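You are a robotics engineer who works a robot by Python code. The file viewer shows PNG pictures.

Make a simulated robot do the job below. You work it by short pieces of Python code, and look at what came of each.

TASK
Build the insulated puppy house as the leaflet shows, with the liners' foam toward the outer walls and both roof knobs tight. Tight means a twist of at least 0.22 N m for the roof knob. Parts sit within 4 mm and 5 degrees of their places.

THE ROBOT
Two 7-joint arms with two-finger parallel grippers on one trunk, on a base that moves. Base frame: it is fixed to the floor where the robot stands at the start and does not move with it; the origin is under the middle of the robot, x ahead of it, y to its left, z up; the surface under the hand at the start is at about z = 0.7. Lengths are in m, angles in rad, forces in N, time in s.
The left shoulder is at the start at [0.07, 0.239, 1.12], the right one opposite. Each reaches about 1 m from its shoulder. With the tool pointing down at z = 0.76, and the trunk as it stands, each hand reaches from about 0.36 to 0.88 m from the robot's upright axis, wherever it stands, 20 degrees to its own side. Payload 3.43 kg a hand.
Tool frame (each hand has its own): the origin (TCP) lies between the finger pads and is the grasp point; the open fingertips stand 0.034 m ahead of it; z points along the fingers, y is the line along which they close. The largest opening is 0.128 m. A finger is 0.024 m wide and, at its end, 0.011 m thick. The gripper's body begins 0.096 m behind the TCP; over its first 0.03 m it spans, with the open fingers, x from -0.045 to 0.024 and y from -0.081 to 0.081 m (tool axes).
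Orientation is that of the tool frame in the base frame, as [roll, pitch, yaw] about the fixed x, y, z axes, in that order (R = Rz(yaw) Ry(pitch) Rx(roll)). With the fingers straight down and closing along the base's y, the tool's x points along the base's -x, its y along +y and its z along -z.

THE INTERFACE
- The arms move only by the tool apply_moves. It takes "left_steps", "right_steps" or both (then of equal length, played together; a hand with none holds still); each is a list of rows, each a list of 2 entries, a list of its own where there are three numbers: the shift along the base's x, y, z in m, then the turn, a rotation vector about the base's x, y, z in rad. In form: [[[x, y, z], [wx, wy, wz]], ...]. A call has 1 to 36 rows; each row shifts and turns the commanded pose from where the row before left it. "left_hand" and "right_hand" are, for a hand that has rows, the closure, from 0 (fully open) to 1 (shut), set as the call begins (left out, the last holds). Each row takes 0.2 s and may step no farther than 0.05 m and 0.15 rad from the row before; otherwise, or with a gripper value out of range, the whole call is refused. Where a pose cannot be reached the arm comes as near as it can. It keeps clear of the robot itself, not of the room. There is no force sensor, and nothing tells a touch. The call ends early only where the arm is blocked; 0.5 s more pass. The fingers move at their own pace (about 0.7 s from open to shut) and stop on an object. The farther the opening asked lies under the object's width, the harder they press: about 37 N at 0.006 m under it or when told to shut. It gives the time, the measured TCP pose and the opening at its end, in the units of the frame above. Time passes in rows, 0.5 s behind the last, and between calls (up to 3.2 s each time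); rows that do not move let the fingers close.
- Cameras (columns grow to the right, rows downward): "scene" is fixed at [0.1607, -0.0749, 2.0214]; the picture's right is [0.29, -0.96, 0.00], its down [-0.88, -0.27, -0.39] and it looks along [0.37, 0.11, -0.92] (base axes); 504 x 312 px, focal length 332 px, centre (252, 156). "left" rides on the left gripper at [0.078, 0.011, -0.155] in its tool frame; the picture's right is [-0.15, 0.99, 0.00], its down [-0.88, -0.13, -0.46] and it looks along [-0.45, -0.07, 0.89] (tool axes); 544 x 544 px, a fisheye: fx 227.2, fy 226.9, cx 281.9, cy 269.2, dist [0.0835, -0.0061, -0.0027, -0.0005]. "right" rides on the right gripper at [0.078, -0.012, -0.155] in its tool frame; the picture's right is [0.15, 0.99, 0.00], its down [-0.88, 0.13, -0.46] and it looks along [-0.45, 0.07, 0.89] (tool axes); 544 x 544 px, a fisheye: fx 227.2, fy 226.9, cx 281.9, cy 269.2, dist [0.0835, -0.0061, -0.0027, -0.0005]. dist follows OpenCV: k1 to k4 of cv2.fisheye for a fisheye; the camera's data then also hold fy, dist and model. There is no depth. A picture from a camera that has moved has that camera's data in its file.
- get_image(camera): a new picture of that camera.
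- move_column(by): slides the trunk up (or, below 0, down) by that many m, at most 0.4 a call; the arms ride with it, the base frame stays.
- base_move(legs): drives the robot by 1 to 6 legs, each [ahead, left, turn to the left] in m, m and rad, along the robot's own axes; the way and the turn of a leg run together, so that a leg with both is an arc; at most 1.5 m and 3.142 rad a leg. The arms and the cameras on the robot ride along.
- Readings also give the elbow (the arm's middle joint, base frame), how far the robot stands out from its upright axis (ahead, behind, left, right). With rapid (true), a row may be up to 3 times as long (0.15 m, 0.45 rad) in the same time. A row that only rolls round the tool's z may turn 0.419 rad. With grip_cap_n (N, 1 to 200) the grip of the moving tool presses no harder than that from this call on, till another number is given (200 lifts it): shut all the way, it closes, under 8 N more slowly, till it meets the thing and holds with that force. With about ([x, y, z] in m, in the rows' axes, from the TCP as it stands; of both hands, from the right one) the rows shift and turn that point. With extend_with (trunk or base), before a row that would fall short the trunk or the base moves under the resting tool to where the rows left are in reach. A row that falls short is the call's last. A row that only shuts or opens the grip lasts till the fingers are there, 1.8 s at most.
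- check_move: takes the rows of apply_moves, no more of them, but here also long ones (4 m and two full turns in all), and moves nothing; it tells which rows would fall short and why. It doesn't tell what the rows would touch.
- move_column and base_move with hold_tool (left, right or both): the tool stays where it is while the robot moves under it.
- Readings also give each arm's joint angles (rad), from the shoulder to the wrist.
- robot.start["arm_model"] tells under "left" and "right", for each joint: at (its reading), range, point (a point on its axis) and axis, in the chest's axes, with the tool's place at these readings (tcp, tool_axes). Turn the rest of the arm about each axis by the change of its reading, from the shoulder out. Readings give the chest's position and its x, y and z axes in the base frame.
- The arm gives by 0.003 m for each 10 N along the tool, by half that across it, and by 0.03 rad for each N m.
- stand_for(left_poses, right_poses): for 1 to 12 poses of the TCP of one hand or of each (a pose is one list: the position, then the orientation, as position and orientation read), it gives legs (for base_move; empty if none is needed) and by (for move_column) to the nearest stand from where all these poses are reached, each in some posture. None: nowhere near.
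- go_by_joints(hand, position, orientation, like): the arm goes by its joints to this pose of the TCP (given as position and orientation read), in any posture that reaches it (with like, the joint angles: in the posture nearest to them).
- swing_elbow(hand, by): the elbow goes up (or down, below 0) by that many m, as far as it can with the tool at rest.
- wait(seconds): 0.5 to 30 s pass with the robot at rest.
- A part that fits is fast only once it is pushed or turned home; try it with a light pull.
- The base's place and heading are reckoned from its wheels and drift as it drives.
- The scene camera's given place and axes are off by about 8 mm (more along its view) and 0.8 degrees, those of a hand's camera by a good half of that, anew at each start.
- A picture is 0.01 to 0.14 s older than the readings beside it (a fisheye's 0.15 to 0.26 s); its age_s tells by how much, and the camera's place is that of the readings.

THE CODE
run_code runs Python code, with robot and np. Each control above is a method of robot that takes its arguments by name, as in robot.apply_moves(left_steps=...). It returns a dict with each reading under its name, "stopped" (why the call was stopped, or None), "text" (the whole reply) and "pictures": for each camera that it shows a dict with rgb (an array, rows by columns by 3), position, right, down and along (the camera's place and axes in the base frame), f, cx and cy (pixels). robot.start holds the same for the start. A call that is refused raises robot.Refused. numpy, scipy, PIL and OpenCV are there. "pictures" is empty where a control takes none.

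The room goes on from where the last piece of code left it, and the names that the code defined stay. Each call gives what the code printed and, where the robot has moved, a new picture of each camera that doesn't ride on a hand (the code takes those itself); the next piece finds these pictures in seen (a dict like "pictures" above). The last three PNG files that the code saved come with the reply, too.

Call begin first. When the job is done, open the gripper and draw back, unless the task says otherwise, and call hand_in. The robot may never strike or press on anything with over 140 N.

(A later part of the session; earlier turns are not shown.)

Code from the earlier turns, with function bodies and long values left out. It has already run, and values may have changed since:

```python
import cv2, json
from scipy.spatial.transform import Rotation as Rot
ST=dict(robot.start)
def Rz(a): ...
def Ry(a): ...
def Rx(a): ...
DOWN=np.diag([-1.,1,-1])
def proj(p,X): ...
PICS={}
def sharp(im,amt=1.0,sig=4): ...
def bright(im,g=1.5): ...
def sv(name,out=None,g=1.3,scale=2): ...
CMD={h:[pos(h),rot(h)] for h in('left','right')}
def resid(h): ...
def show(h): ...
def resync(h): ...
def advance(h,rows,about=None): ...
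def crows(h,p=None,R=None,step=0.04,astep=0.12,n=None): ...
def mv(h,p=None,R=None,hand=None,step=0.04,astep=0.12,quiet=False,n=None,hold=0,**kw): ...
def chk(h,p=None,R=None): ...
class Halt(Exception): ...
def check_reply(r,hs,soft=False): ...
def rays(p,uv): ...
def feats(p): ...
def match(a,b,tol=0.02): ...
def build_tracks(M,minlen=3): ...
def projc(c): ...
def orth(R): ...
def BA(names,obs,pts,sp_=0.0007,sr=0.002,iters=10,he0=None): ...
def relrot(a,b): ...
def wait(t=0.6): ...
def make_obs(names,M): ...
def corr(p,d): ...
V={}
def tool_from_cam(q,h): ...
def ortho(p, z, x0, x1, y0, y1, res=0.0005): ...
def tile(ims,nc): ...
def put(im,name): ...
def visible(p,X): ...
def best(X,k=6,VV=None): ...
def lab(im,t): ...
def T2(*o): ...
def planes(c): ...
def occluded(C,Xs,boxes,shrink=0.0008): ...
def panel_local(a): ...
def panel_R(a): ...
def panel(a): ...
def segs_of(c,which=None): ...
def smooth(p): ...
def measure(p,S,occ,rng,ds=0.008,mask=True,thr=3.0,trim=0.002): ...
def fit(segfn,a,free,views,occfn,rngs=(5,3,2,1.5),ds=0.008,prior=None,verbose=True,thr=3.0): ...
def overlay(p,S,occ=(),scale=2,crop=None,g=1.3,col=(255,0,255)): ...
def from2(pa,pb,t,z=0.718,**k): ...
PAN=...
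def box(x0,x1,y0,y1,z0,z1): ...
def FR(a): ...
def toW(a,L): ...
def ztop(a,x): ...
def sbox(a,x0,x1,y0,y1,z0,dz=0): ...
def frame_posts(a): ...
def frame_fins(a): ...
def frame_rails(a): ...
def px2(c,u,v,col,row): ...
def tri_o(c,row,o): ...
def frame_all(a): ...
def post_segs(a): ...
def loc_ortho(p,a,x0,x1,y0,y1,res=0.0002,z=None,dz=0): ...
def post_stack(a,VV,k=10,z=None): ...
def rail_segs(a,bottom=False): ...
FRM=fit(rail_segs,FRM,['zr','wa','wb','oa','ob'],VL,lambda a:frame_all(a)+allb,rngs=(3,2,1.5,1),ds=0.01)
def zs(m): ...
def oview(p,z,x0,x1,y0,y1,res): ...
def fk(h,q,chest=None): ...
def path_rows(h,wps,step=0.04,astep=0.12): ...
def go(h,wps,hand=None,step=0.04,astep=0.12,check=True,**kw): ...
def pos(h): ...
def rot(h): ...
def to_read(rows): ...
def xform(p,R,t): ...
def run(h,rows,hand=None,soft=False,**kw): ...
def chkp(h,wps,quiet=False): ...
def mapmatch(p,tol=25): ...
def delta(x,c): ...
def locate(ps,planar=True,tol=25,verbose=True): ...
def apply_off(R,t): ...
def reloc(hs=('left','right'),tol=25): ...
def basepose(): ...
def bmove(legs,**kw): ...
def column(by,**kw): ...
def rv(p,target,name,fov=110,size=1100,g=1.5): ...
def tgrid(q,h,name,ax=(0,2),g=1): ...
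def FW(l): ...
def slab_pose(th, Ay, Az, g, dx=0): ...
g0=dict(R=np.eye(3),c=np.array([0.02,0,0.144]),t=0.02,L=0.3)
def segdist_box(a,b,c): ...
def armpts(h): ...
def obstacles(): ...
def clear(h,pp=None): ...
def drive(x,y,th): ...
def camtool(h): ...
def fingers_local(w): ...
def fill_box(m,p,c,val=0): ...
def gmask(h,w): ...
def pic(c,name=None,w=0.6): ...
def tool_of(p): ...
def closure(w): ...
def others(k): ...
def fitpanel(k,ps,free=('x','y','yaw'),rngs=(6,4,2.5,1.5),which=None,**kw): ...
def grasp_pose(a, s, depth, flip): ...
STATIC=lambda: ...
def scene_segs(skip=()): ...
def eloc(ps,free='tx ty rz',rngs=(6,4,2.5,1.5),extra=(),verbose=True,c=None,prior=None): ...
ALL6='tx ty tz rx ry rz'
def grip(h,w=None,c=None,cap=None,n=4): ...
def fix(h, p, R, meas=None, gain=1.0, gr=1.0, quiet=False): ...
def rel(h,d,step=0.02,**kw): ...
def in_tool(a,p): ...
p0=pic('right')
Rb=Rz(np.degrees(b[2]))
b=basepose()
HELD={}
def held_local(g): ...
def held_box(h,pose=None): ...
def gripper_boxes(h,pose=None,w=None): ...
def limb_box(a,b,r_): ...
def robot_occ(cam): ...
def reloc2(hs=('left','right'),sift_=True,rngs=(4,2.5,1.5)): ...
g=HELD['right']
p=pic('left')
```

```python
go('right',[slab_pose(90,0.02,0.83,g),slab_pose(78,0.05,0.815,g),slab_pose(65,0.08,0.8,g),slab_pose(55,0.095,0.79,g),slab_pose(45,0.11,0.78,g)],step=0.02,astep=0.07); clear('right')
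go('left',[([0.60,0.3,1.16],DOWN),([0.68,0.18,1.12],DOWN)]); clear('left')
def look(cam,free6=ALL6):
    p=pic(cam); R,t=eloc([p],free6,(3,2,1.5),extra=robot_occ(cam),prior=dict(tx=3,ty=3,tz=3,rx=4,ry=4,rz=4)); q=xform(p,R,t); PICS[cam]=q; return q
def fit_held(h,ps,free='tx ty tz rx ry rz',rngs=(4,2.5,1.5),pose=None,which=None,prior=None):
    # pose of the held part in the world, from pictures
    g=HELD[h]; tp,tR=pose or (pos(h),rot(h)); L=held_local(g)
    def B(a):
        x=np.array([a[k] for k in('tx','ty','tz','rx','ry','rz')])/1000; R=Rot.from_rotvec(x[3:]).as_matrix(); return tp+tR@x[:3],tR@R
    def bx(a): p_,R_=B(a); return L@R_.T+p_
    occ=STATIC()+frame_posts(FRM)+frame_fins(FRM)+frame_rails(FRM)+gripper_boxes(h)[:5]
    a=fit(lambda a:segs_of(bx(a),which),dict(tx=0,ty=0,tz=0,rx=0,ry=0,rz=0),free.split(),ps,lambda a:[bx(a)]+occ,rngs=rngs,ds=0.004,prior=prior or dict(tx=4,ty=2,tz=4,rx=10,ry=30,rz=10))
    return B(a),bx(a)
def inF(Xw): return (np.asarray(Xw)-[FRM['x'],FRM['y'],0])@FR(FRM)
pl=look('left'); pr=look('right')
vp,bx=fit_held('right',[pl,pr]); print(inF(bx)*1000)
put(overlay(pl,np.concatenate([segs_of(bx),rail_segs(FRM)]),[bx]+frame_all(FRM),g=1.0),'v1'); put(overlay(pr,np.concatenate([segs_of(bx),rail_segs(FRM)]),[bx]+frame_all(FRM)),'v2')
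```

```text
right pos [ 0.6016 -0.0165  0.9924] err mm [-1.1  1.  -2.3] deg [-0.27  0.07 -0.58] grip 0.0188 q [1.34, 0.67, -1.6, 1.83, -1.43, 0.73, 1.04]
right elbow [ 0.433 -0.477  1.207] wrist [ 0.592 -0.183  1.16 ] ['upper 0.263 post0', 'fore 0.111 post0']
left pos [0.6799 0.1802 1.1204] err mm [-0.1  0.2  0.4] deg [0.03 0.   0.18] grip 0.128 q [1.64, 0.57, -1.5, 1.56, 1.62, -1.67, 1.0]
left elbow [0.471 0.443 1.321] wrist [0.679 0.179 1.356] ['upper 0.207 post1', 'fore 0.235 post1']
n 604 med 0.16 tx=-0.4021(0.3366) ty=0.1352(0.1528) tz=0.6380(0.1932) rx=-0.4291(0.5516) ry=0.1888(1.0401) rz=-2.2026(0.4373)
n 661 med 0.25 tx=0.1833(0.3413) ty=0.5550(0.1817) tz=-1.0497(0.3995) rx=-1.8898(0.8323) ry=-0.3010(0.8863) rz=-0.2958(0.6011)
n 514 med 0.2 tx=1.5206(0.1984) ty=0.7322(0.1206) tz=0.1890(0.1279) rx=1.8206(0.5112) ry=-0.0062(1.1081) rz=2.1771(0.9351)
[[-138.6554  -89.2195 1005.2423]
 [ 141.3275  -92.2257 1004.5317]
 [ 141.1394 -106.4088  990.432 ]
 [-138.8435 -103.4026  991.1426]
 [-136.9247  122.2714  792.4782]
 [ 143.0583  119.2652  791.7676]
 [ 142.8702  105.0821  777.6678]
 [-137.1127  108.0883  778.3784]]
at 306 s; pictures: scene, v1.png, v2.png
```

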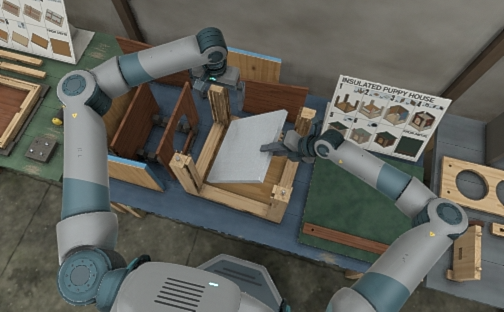

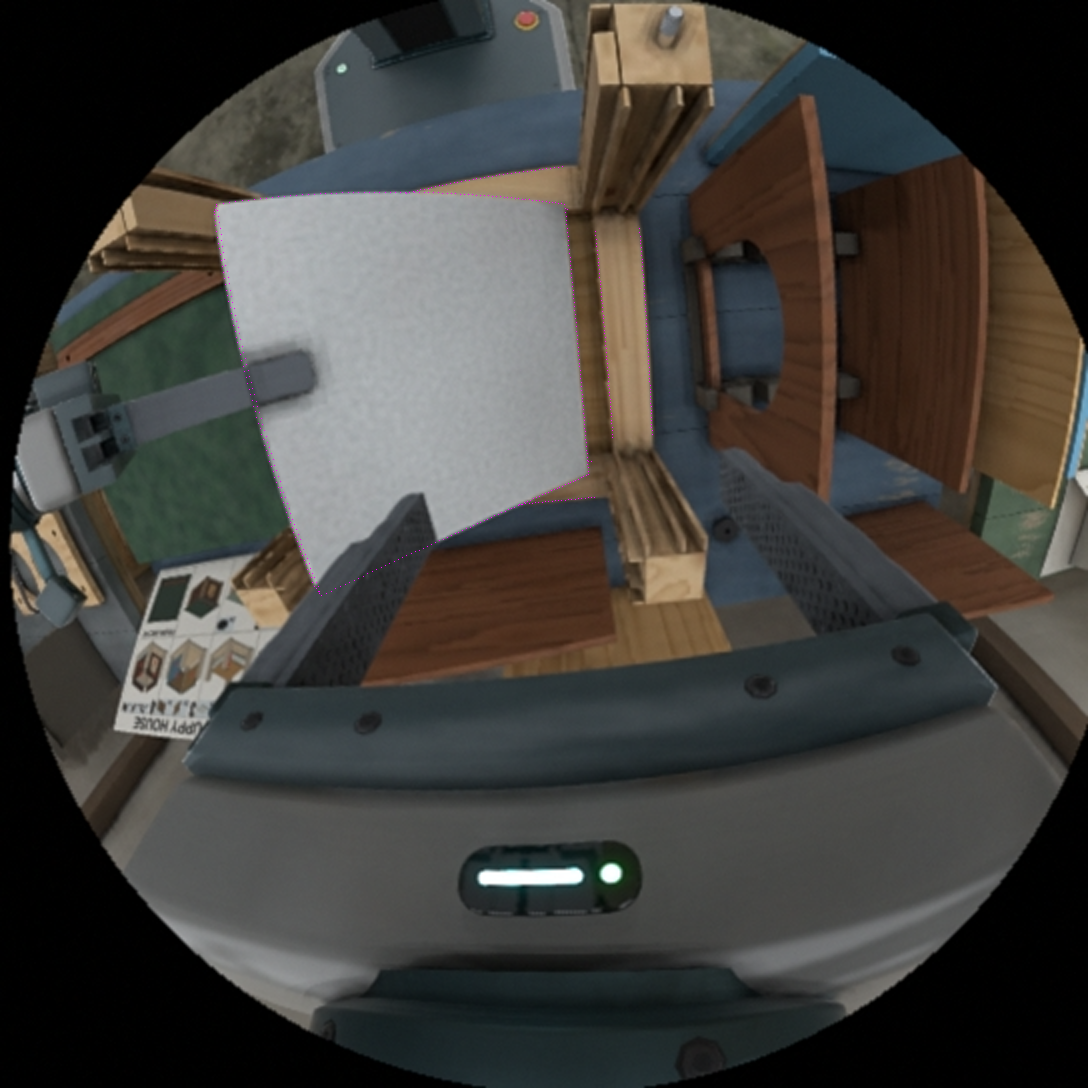

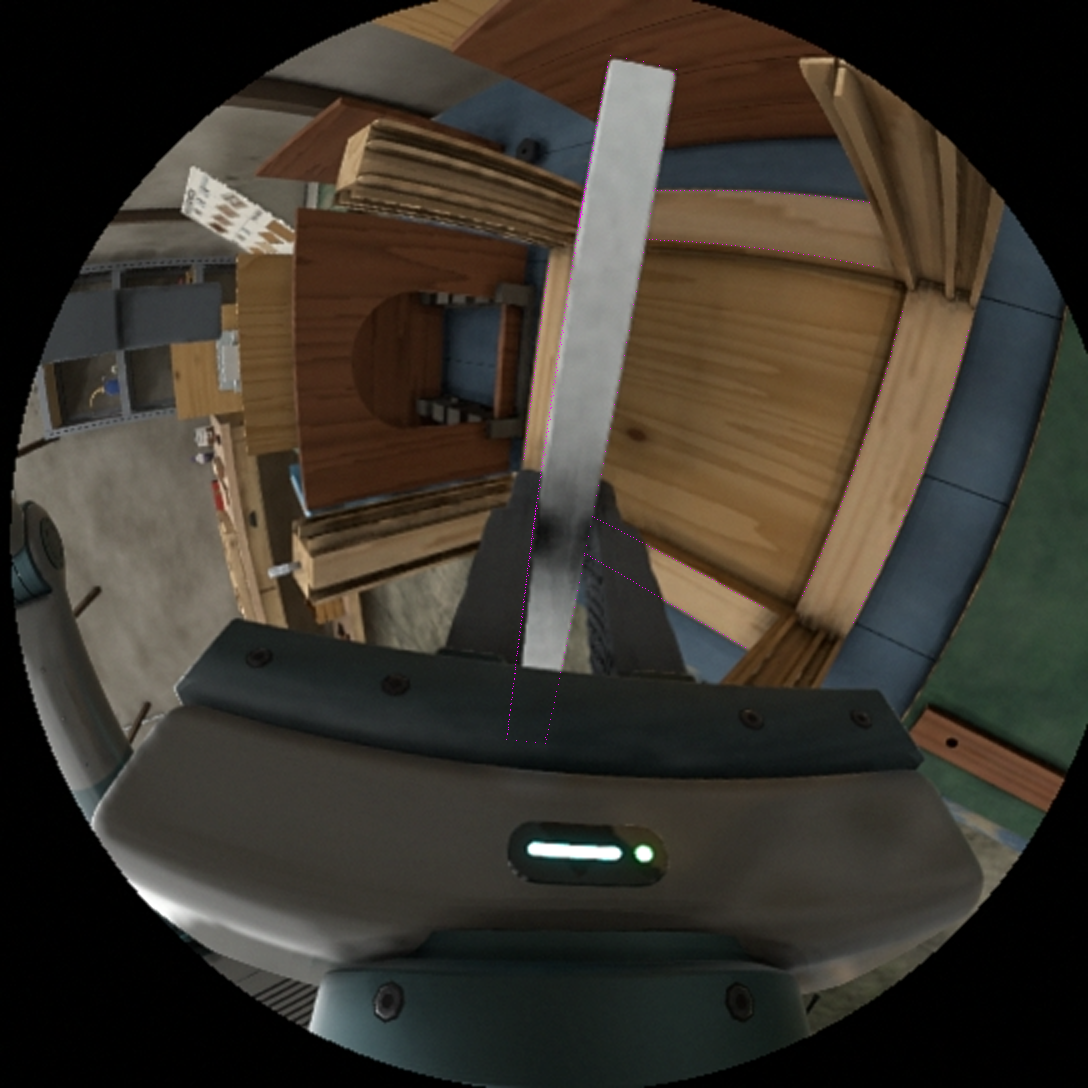

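```python
def sense(h,cams=('left','right'),**kw):
    ps=[look(c) for c in cams]; vp,bx=fit_held(h,ps,**kw); return vp,bx,ps
def glide(h,frm,tos,step=0.01,astep=0.05,**kw):
    # follow the targets, keeping the present offset between command and 'frm'
    dp=CMD[h][0]-frm[0]; dR=CMD[h][1]@frm[1].T
    return go(h,[(p+dp,dR@R) for p,R in tos],step=step,astep=astep,check=kw.pop('check',False),**kw)
def fixpt(h,target,meas,pt,gr=1.0):
    # correct so that the point pt (tool axes) of the held part lands on target
    w=Rot.from_matrix(target[1]@meas[1].T).as_rotvec()*gr; Rn=Rot.from_rotvec(w).as_matrix()@meas[1]
    d=target[0]+target[1]@pt-(meas[0]+Rn@pt)
    assert np.linalg.norm(d)<0.015 and np.linalg.norm(w)<0.06,(d,w)
    print('fixpt',(d*1000).round(1),(w*1000).round(1)); run(h,[[(d/2).tolist(),(w/2).tolist()]]*2)
t1=slab_pose(28,0.129,0.757,g)
glide('right',vp,[slab_pose(36,0.12,0.768,g),t1]); clear('right')
vp,bx,ps=sense('right'); print((inF(bx)*1000).round(1))
```

```text
right pos [ 0.5973 -0.0501  0.9054] err mm [-2.6 -0.3  0.4] deg [ 0.04  0.2  -0.34] grip 0.0188 q [0.92, 0.72, -1.35, 1.64, -1.06, 0.66, 0.34]
right elbow [ 0.363 -0.499  1.091] wrist [ 0.588 -0.259  1.015] ['upper 0.266 post0', 'fore 0.114 post0']
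n 629 med 0.16 tx=-0.3130(0.3366) ty=0.1281(0.1597) tz=0.6940(0.1932) rx=-0.6210(0.5704) ry=0.1023(1.0236) rz=-2.3220(0.4273)
n 484 med 0.17 tx=-0.6750(0.3066) ty=0.3190(0.1643) tz=-1.2340(0.3495) rx=0.3644(0.6430) ry=-0.3406(0.8204) rz=1.9105(0.7126)
n 474 med 0.22 tx=3.5643(0.2171) ty=-0.2946(0.1509) tz=-0.1930(0.1251) rx=0.7757(0.5635) ry=1.2506(1.2795) rz=2.6739(1.1321)
[[-140.1 -124.7  918. ]
 [ 139.9 -124.1  917.2]
 [ 139.9 -133.4  899.5]
 [-140.1 -134.1  900.3]
 [-141.1  140.7  778.3]
 [ 138.9  141.4  777.5]
 [ 138.9  132.1  759.8]
 [-141.1  131.4  760.6]]
at 311 s; pictures: scene
```

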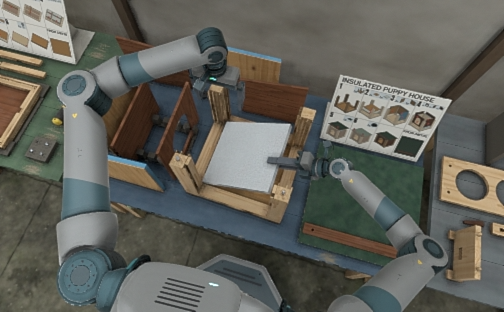

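```python
farpt=g['c']+[0,0.01,0.15]
t1=slab_pose(28,0.131,0.758,g)
fixpt('right',t1,vp,farpt,0.7)
vp,bx,ps=sense('right'); print((inF(bx)*1000).round(1))
t2=slab_pose(26,0.136,0.735,g)
if abs(inF(bx)[6:8,0].mean())<0.001:
    glide('right',vp,[t2],step=0.005)
    vp,bx,ps=sense('right'); print((inF(bx)*1000).round(1))
put(overlay(ps[0],np.concatenate([segs_of(bx),rail_segs(FRM)]),[bx]+frame_all(FRM),g=1.0,scale=4,crop=(100,60,360,300)),'v1')
```

```text
fixpt [ 0.4 -0.3 -1.5] [-3.1 -1.8 -1.7]
n 632 med 0.17 tx=-0.4228(0.3353) ty=0.1060(0.1602) tz=0.7751(0.1931) rx=-0.9037(0.5743) ry=-0.0393(1.0258) rz=-2.4733(0.4197)
n 483 med 0.19 tx=-1.0389(0.3497) ty=0.8869(0.1898) tz=-2.4164(0.4693) rx=-0.5034(0.8623) ry=0.4169(0.8378) rz=0.8431(0.7455)
n 461 med 0.2 tx=1.8041(0.2137) ty=-0.0866(0.1474) tz=-0.8832(0.1191) rx=1.0673(0.6511) ry=1.3969(1.1552) rz=0.9842(1.1861)
[[-140.1 -125.4  916.2]
 [ 139.9 -124.6  915.8]
 [ 139.9 -133.9  898.1]
 [-140.1 -134.8  898.5]
 [-141.1  140.1  776.5]
 [ 138.9  140.9  776.2]
 [ 138.9  131.6  758.5]
 [-141.1  130.8  758.8]]
at 313 s; pictures: scene, v1.png
```

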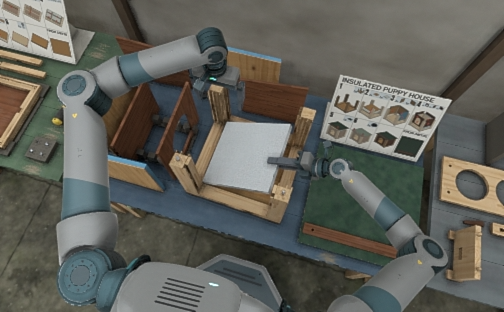

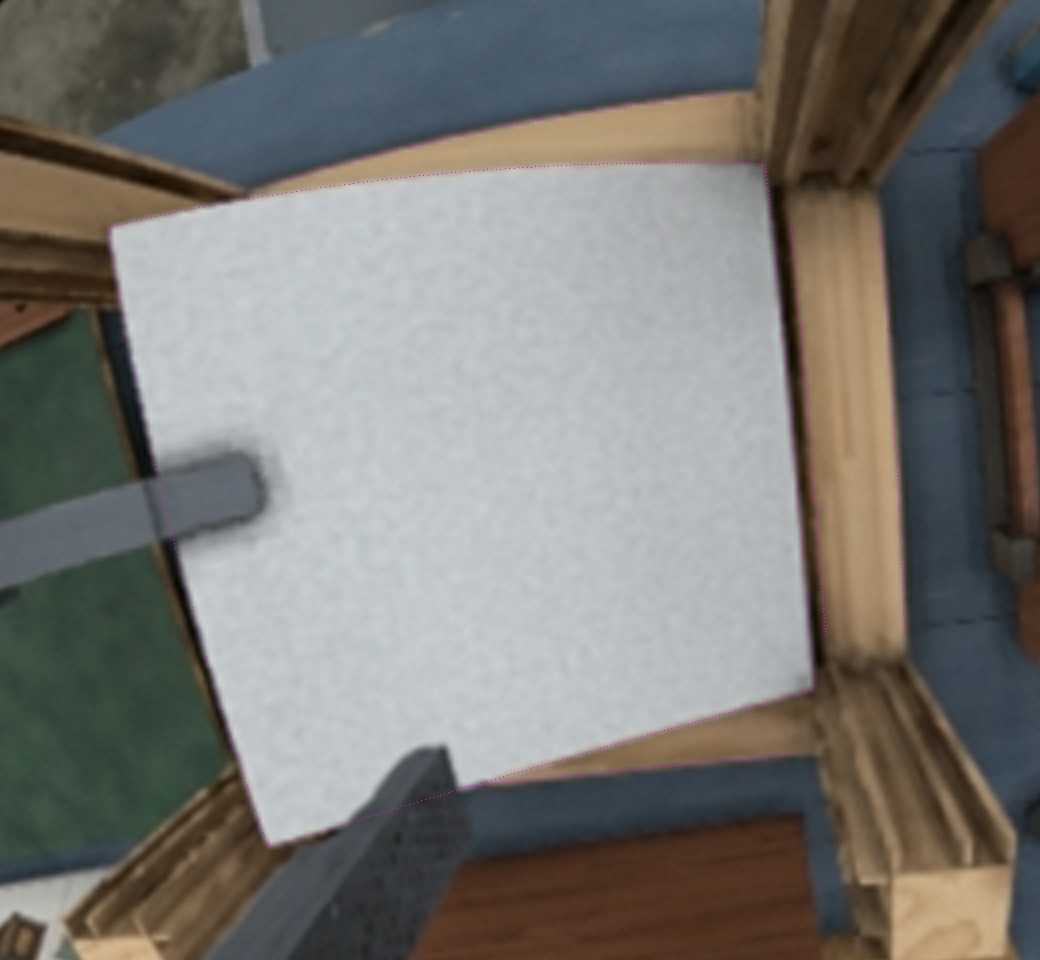

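```python
t2=slab_pose(26,0.136,0.735,g,dx=0.0003)
rel('right',[0.001,0,0]); vp=(vp[0]+[0.001,0,0],vp[1])
glide('right',vp,[t2],step=0.005)
vp,bx,ps=sense('right'); print((inF(bx)*1000).round(1))
put(overlay(ps[0],np.concatenate([segs_of(bx),rail_segs(FRM)]),[bx]+frame_all(FRM),g=1.0,scale=4,crop=(100,60,360,300)),'v1')
```

```text
right pos [ 0.5984 -0.0508  0.9044] err mm [-2.9 -0.7  0.9] deg [ 0.15  0.14 -0.13] grip 0.0188 q [0.92, 0.72, -1.35, 1.63, -1.06, 0.66, 0.34]
right pos [ 0.5999 -0.0495  0.8732] err mm [-0.9  0.1  1.2] deg [-0.05 -0.01 -0.29] grip 0.0188 q [0.84, 0.69, -1.31, 1.56, -1.02, 0.67, 0.22]
n 629 med 0.16 tx=-0.4033(0.3434) ty=0.0009(0.1578) tz=0.8161(0.1983) rx=-0.7464(0.5729) ry=-0.0214(1.0421) rz=-2.3400(0.4349)
n 436 med 0.23 tx=-2.3626(0.4186) ty=-1.3184(0.2427) tz=1.3152(0.7167) rx=-5.5383(1.3630) ry=-2.4459(1.2857) rz=-3.3415(0.8389)
n 480 med 0.18 tx=1.5236(0.2084) ty=1.6035(0.1380) tz=-0.2532(0.1202) rx=3.6011(0.5186) ry=0.4465(1.2109) rz=4.5770(1.1095)
[[-139.7 -124.5  883.7]
 [ 140.3 -125.3  884.1]
 [ 140.3 -134.1  866.1]
 [-139.7 -133.4  865.8]
 [-138.8  144.7  751.5]
 [ 141.2  144.   751.8]
 [ 141.2  135.2  733.8]
 [-138.8  135.9  733.5]]
at 316 s; pictures: scene, v1.png
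```

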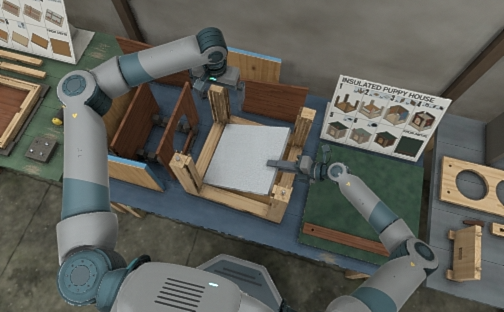

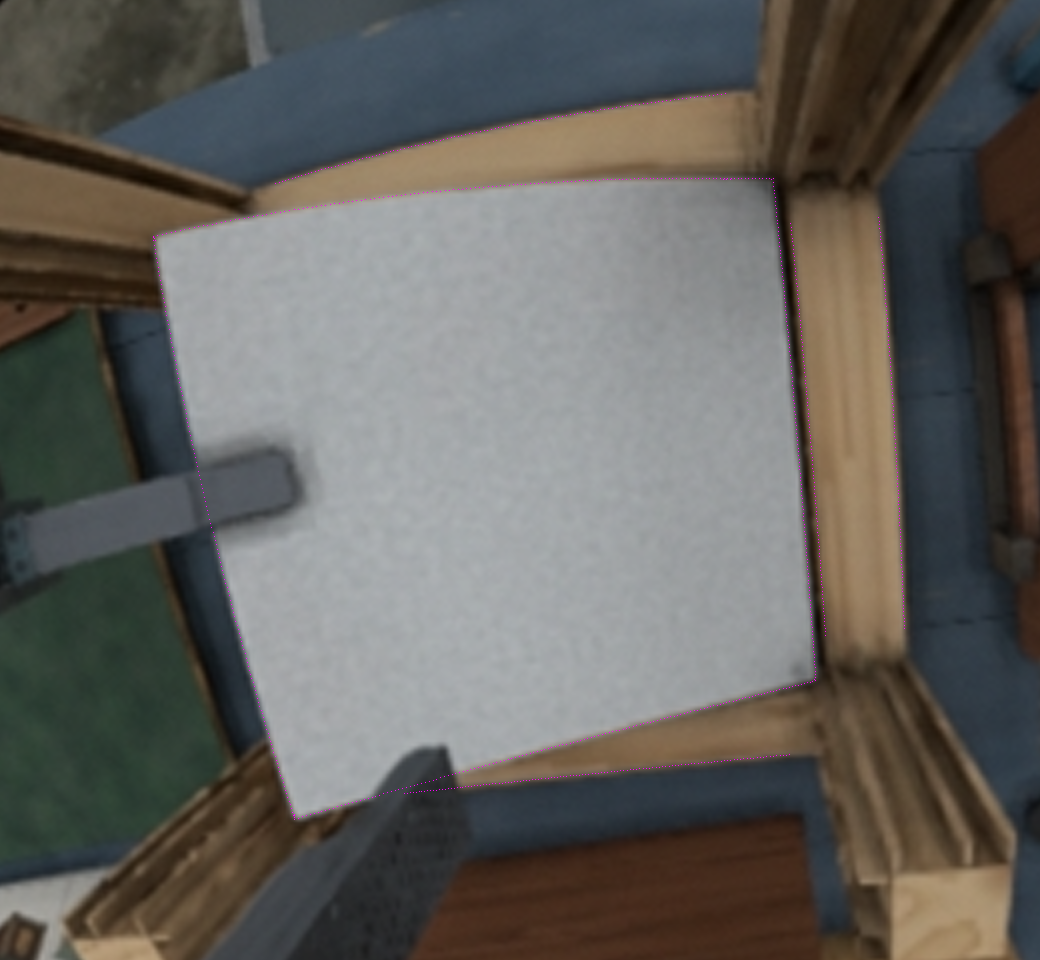

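```python
glide('right',vp,[slab_pose(22,0.140,0.729,g),slab_pose(18,0.143,0.726,g)],step=0.005,astep=0.02)
vp,bx,ps=sense('right'); print((inF(bx)*1000).round(1))
if abs(inF(bx)[2:4,0].mean())<0.0015:
    glide('right',vp,[slab_pose(15,0.145,0.725,g),slab_pose(12,0.1465,0.724,g)],step=0.005,astep=0.02)
    vp,bx,ps=sense('right'); print((inF(bx)*1000).round(1))
put(overlay(ps[0],np.concatenate([segs_of(bx),rail_segs(FRM)]),[bx]+frame_all(FRM),g=1.0,scale=4,crop=(100,60,360,300)),'v1'); sv('right')
```

```text
right pos [ 0.5989 -0.0591  0.8256] err mm [-1.1  0.1 -0.6] deg [-0.01  0.21 -0.27] grip 0.0188 q [0.67, 0.62, -1.14, 1.36, -0.84, 0.81, -0.1]
n 656 med 0.17 tx=-0.4186(0.3411) ty=0.0311(0.1597) tz=0.7869(0.1829) rx=-0.8593(0.5499) ry=-0.1196(1.0409) rz=-2.3465(0.4268)
n 331 med 0.16 tx=-2.8778(0.4631) ty=-1.9210(0.4047) tz=0.6777(0.5927) rx=-5.2883(1.2974) ry=-0.0228(1.1837) rz=-1.6907(0.9563)
n 485 med 0.21 tx=1.4645(0.2183) ty=-0.1166(0.1072) tz=-0.1699(0.2078) rx=1.4157(0.5259) ry=1.3531(1.5108) rz=5.6035(0.9421)
[[-140.4 -135.6  837.6]
 [ 139.5 -135.4  836.5]
 [ 139.5 -141.6  817.5]
 [-140.5 -141.8  818.6]
 [-141.   149.6  744.7]
 [ 139.   149.8  743.6]
 [ 138.9  143.6  724.6]
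 [-141.1  143.4  725.7]]
right pos [ 0.599  -0.0647  0.7947] err mm [-1.2  0.5 -0.6] deg [-0.03  0.15 -0.23] grip 0.0188 q [0.59, 0.54, -1.04, 1.18, -0.74, 0.95, -0.31]
n 662 med 0.17 tx=-0.3899(0.3518) ty=0.1065(0.1606) tz=0.8405(0.1748) rx=-1.1799(0.5267) ry=-0.1730(1.0561) rz=-2.3411(0.4322)
n 316 med 0.2 tx=-1.9402(0.6085) ty=-1.7590(0.6517) tz=-0.2321(0.5937) rx=-3.1424(1.2374) ry=1.6564(0.8891) rz=-0.1985(0.9495)
n 480 med 0.21 tx=1.1259(0.2555) ty=-0.5976(0.1034) tz=-0.4044(0.1627) rx=5.1013(0.5379) ry=3.1380(1.5831) rz=4.4019(0.8997)
[[-140.3 -142.5  806.2]
 [ 139.7 -142.   807.4]
 [ 139.8 -146.1  787.8]
 [-140.2 -146.6  786.6]
 [-140.5  150.9  743.3]
 [ 139.5  151.4  744.5]
 [ 139.6  147.2  725. ]
 [-140.4  146.7  723.8]]
at 323 s; pictures: scene, v1.png, right.png
```

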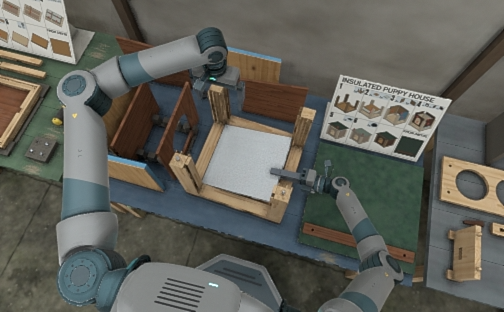

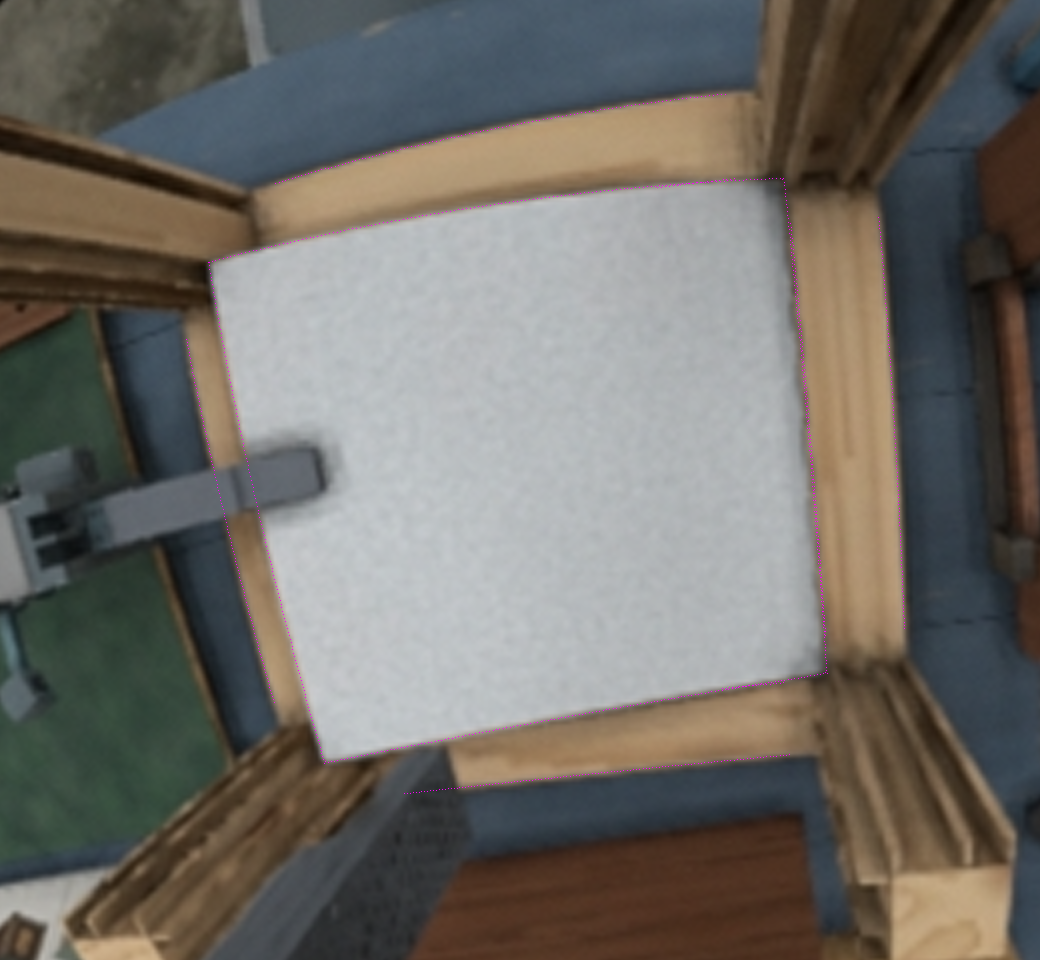

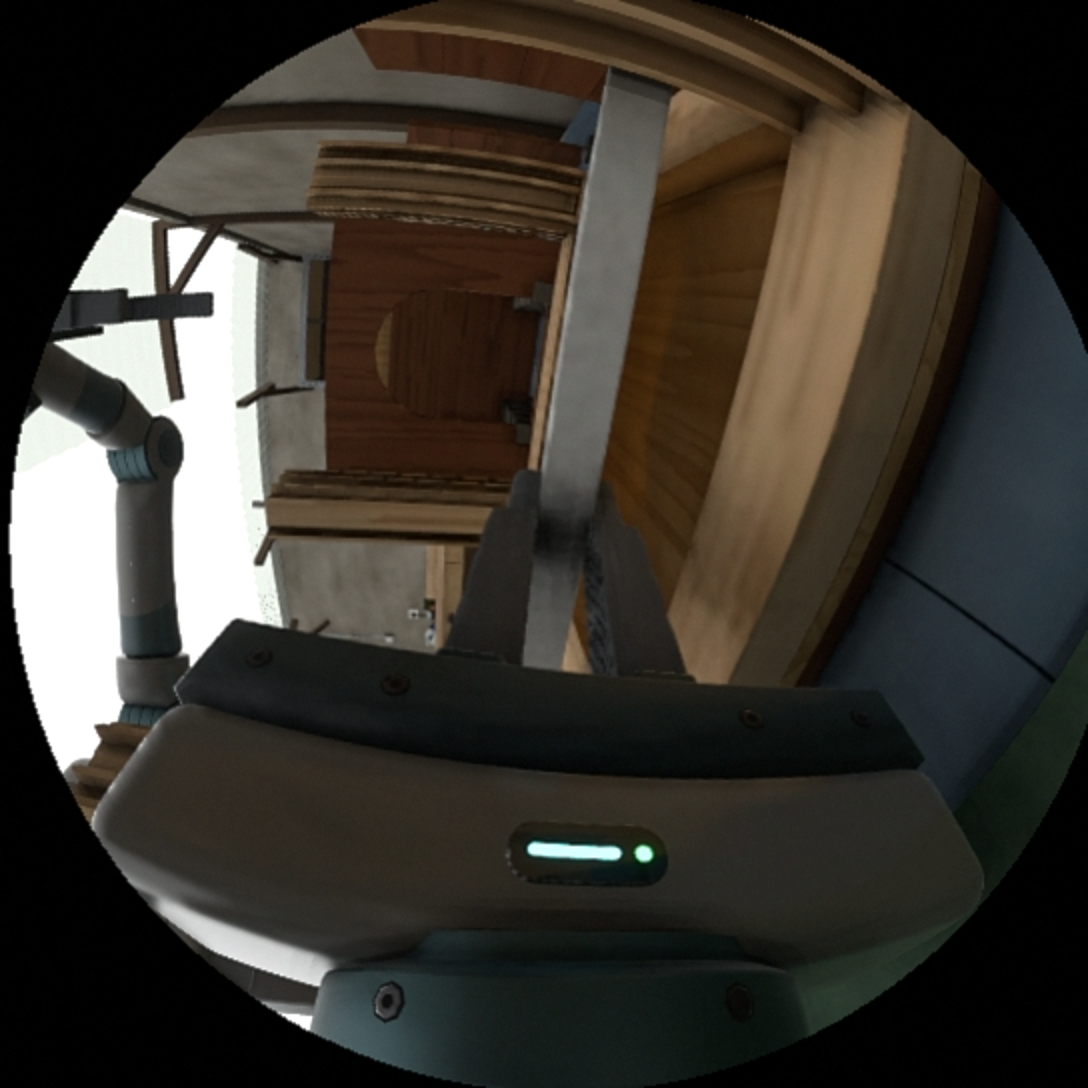

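```python
def rot_about(h,axis,deg,pt,n,d=(0,0,0)):
    p0,R0=CMD[h]; wps=[]
    for i in range(1,n+1):
        Rr=Rot.from_rotvec(np.array(axis)*np.radians(deg)*i/n).as_matrix(); wps.append((pt+Rr@(p0-pt)+np.array(d)*i/n,Rr@R0))
    return wps
grip('right',w=0.028,n=2); grip('right',w=0.04,n=2)
rel('right',rot('right')@[0,-0.010,0],step=0.004)
grip('right',w=0.055,n=2); grip('right',w=0.07,n=2)
Bc=CMD['right'][0]+CMD['right'][1]@[0,0.035,-0.0055]
print('contact',inF(pos('right')+rot('right')@[0,0.035,-0.0055]))
go('right',rot_about('right',FR(FRM)[:,0],-28,Bc,10),step=0.01,astep=0.06); clear('right')
print('contact',inF(pos('right')+rot('right')@[0,0.035,-0.0055]))
HELD.pop('right')
p=pic('right'); sv('right'); pl=look('left'); put(overlay(pl,rail_segs(FRM),frame_all(FRM),g=1.0,scale=4,crop=(100,60,360,300)),'v1')
```

```text
grip 0.028
grip 0.0401
right pos [ 0.5992 -0.0636  0.8049] err mm [-1.1 -0.5 -0.2] deg [-0.14  0.32 -0.34] grip 0.0401 q [0.6, 0.55, -1.05, 1.21, -0.74, 0.93, -0.28]
grip 0.055
grip 0.0704
contact [-0.022  -0.1488  0.7728]
right pos [ 0.6    -0.0484  0.7944] err mm [-0.9  0.7 -0.9] deg [-0.11 -0.06 -0.29] grip 0.0701 q [0.96, 0.63, -1.54, 1.5, -1.23, 0.6, 0.43]
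right elbow [ 0.386 -0.464  1.077] wrist [ 0.591 -0.229  0.946] ['upper 0.239 post0', 'fore 0.094 post0']
contact [-0.021  -0.1484  0.7712]
n 698 med 0.17 tx=-0.4193(0.3484) ty=0.1002(0.1611) tz=0.7856(0.1725) rx=-1.0769(0.5252) ry=-0.0839(1.0454) rz=-2.4529(0.4331)
at 331 s; pictures: scene, right.png, v1.png
```

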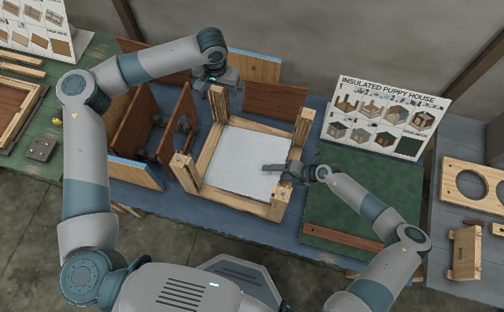

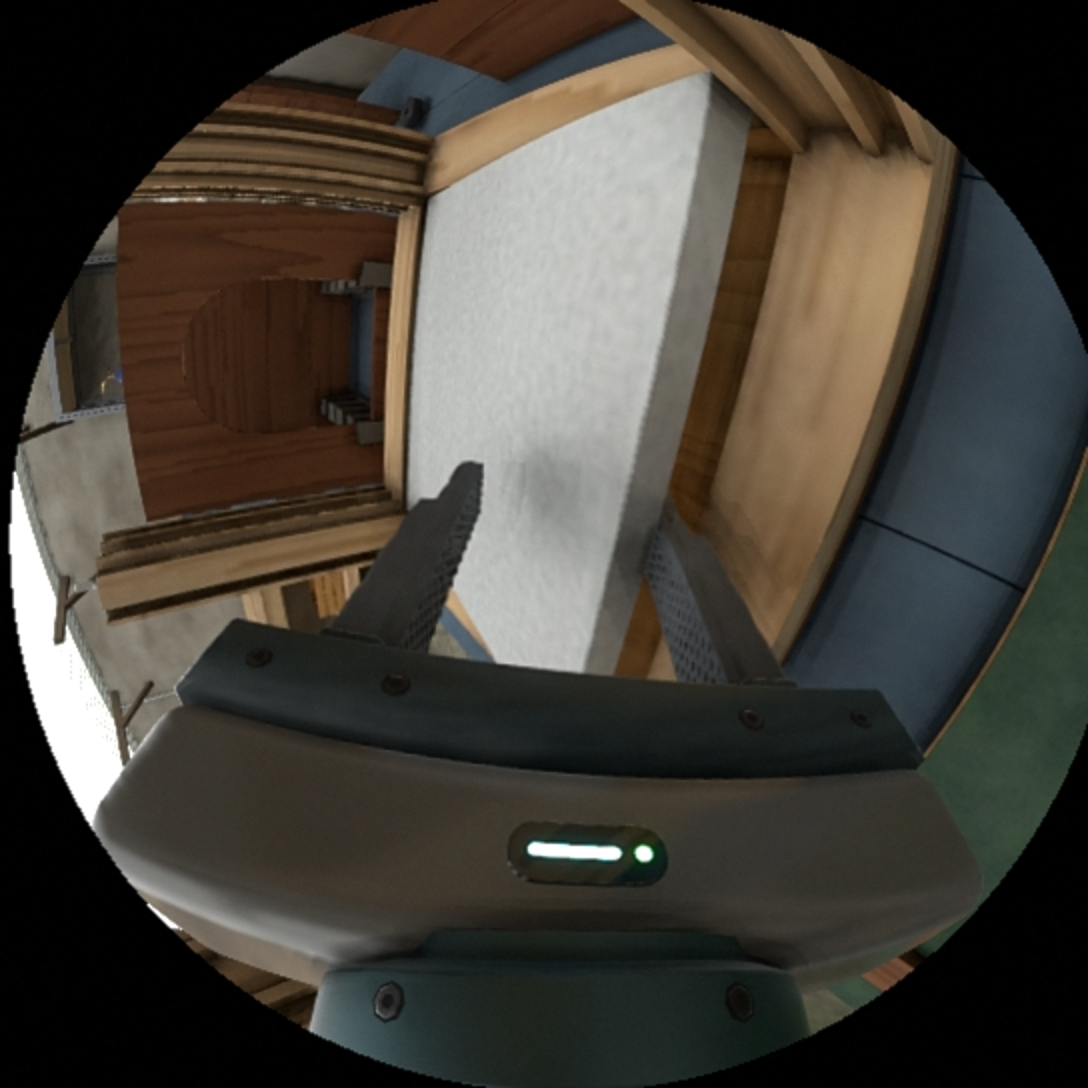

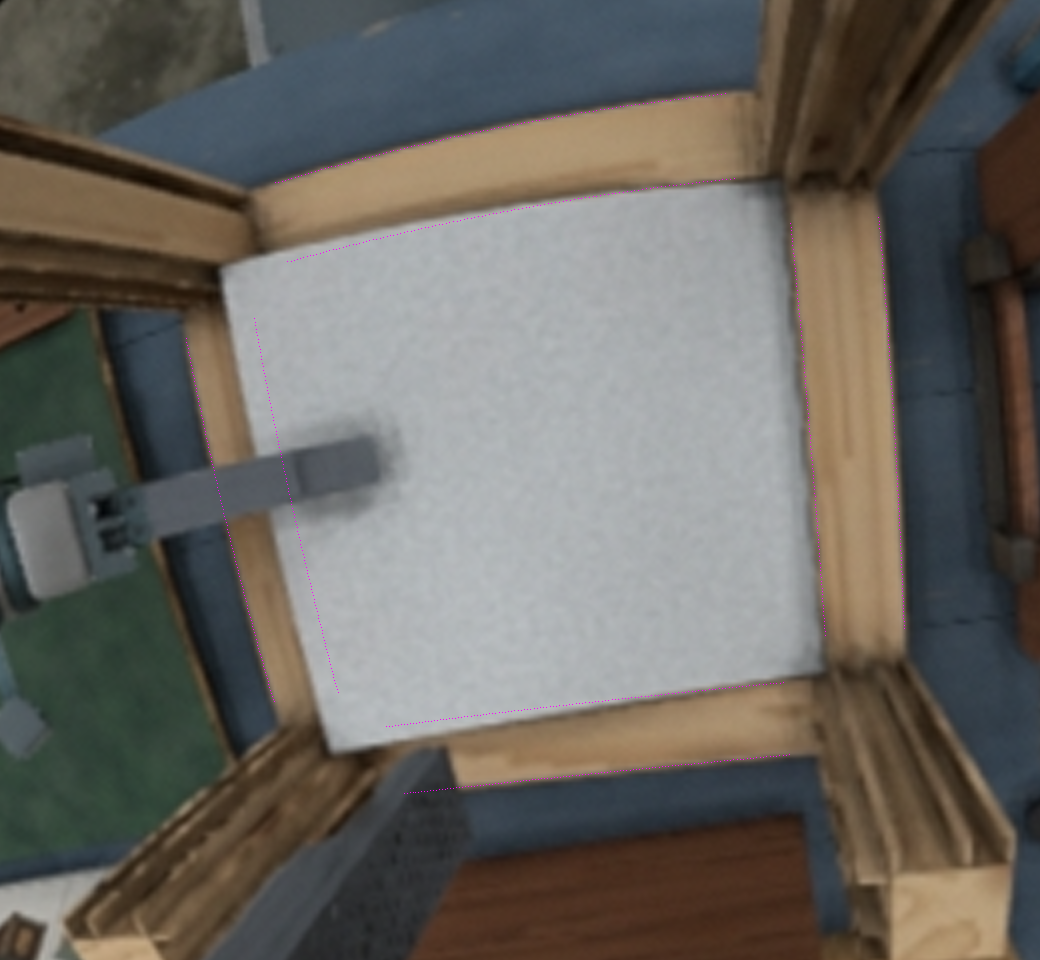

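```python
zt_=CMD['right'][1][:,2]
go('right',[(CMD['right'][0]-0.03*zt_+[0,0,-0.005],None),(CMD['right'][0]-0.052*zt_+[0,0,-0.005],None)],step=0.003)
p=pic('right'); sv('right'); pl=look('left'); put(overlay(pl,rail_segs(FRM),frame_all(FRM),g=1.0,scale=4,crop=(100,60,360,300)),'v1')
```

```text
right pos [ 0.5983 -0.0888  0.8242] err mm [-1.1  0.   0.5] deg [-0.11 -0.06 -0.29] grip 0.07 q [0.98, 0.72, -1.51, 1.57, -1.2, 0.65, 0.41]
n 743 med 0.17 tx=-0.3079(0.3566) ty=0.1174(0.1655) tz=1.0003(0.1523) rx=-1.5095(0.4882) ry=-0.3361(1.0765) rz=-2.1464(0.4156)
at 337 s; pictures: scene, right.png, v1.png
```

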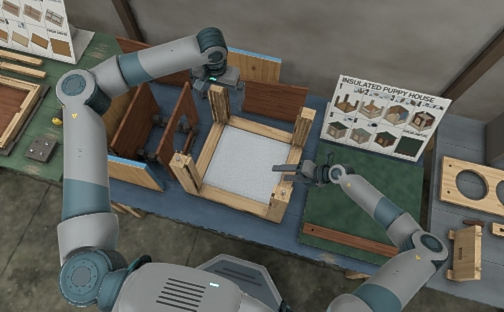

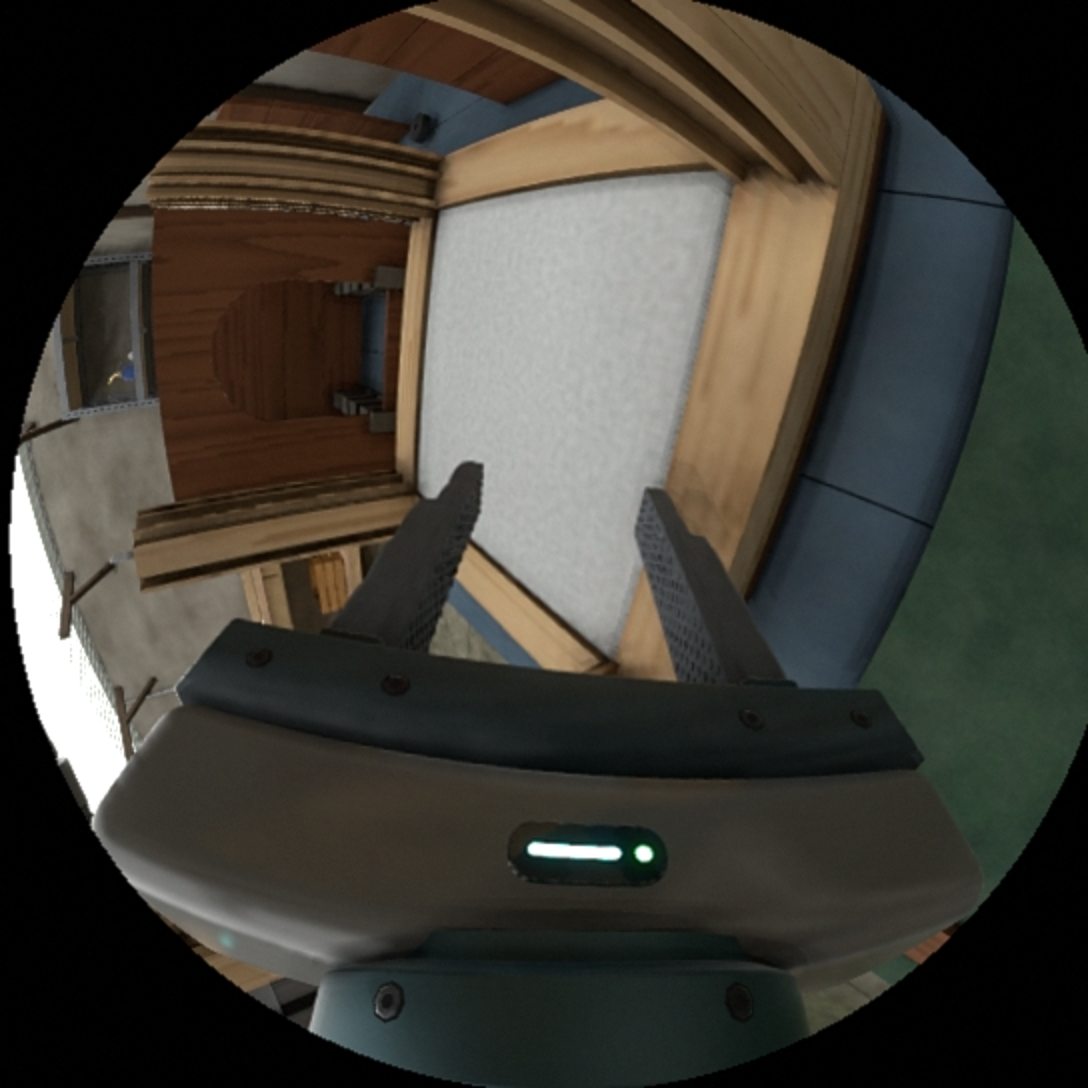

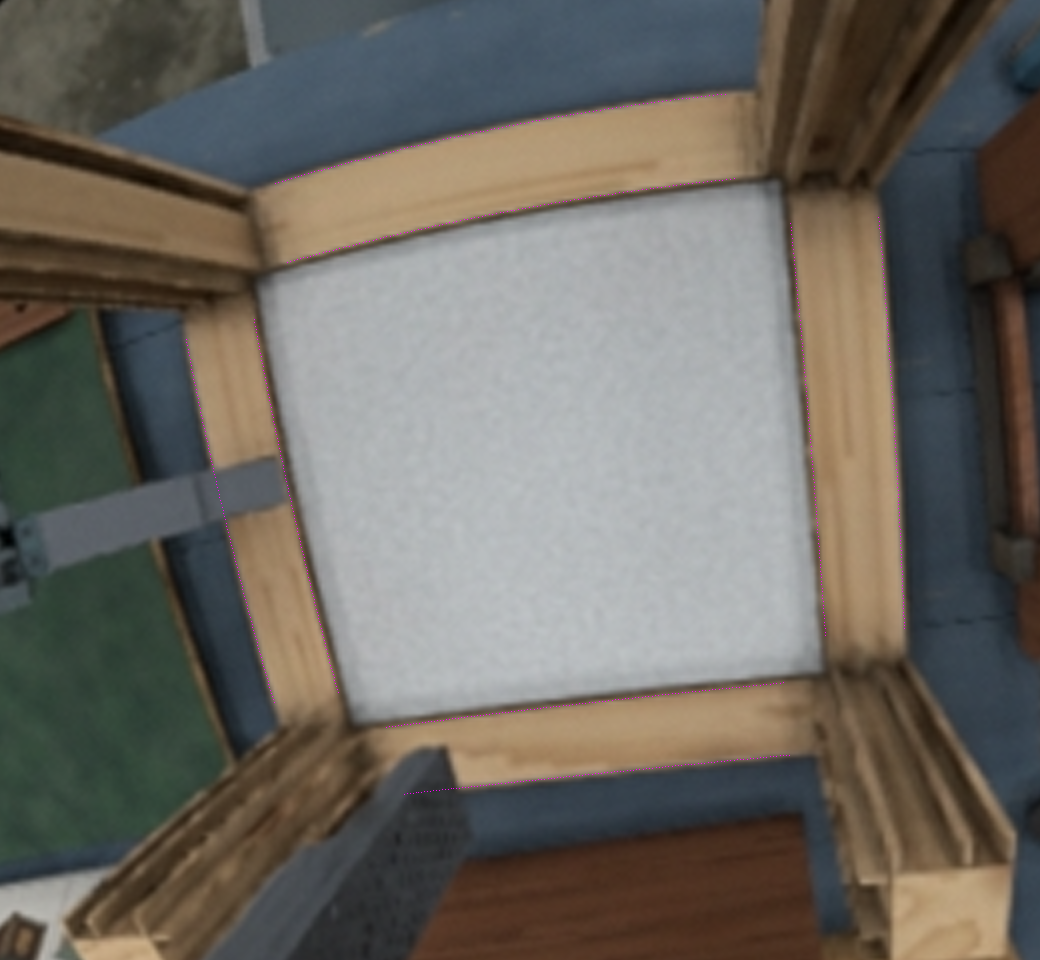

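```python
go('left',[([0.6,0.3,1.17],DOWN),([0.45,0.45,1.19],DOWN)])
go('right',[(CMD['right'][0]+[0,0,0.12],None),slab_pose(65,0.06,0.83,g0),slab_pose(90,-0.03,0.89,g0)])
def face_ortho(p,a,side,res=0.0006,m=0.02):
    us=np.arange(-a['w']/2-m,a['w']/2+m,res); zs=np.arange(0.32,-m,-res); U,Z=np.meshgrid(us,zs)
    G=np.stack([U,np.full_like(U,side*a['t']/2),Z],-1)@panel_R(a).T+[a['x'],a['y'],a['z']]
    uv=proj(p,G).astype(np.float32); return cv2.remap(p['rgb'],uv[...,0],uv[...,1],cv2.INTER_CUBIC)
PAN['floor'].update(z=0.7135,h=0.30,dh=0,tip=0,t=0.006,w=0.28,y=0.5754)
put(tile([face_ortho(V['L10'],PAN['floor'],-1),face_ortho(V['l3'],PAN['floor'],-1),face_ortho(V['l13'],PAN['floor'],1),face_ortho(V['R1'],PAN['door'],-1)],2),'v1')
column(0.13)
drive(0.0,0.5,0)
ps=reloc2(('right',))
```

```text
left pos [0.4482 0.4492 1.1904] err mm [-1.8 -0.8  0.4] deg [0.03 0.11 0.18] grip 0.128 q [1.74, 1.38, -1.37, 2.14, 1.8, -1.86, 0.8]
right pos [0.6046 0.055  1.1833] err mm [-1.2  1.9 -0.7] deg [-0.06 -0.46 -0.13] grip 0.07 q [1.9, 0.15, -1.69, 1.53, -1.26, 1.52, 1.39]
chest [0.0205, 0.0041, 1.427] [-0.909, 0.031]
base [ 0.0048  0.501  -0.0112] stands out [0.688, 0.299, 0.73, 0.337]
locate: n 102 inl 88 med 0.45 delta mm/mrad [-0.1 -3.8  0.   0.   0.   4.3]
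n 1239 med 0.18 tx=-0.7580(0.1327) ty=-1.2539(0.0853) rz=0.1662(0.3329)
n 1243 med 0.17 tx=-0.4297(0.5507) ty=-0.3327(0.2079) tz=-0.0645(0.2565) rx=0.8433(0.5240) ry=-1.0461(1.3101) rz=0.0447(0.3307)
at 350 s; pictures: scene, v1.png
```

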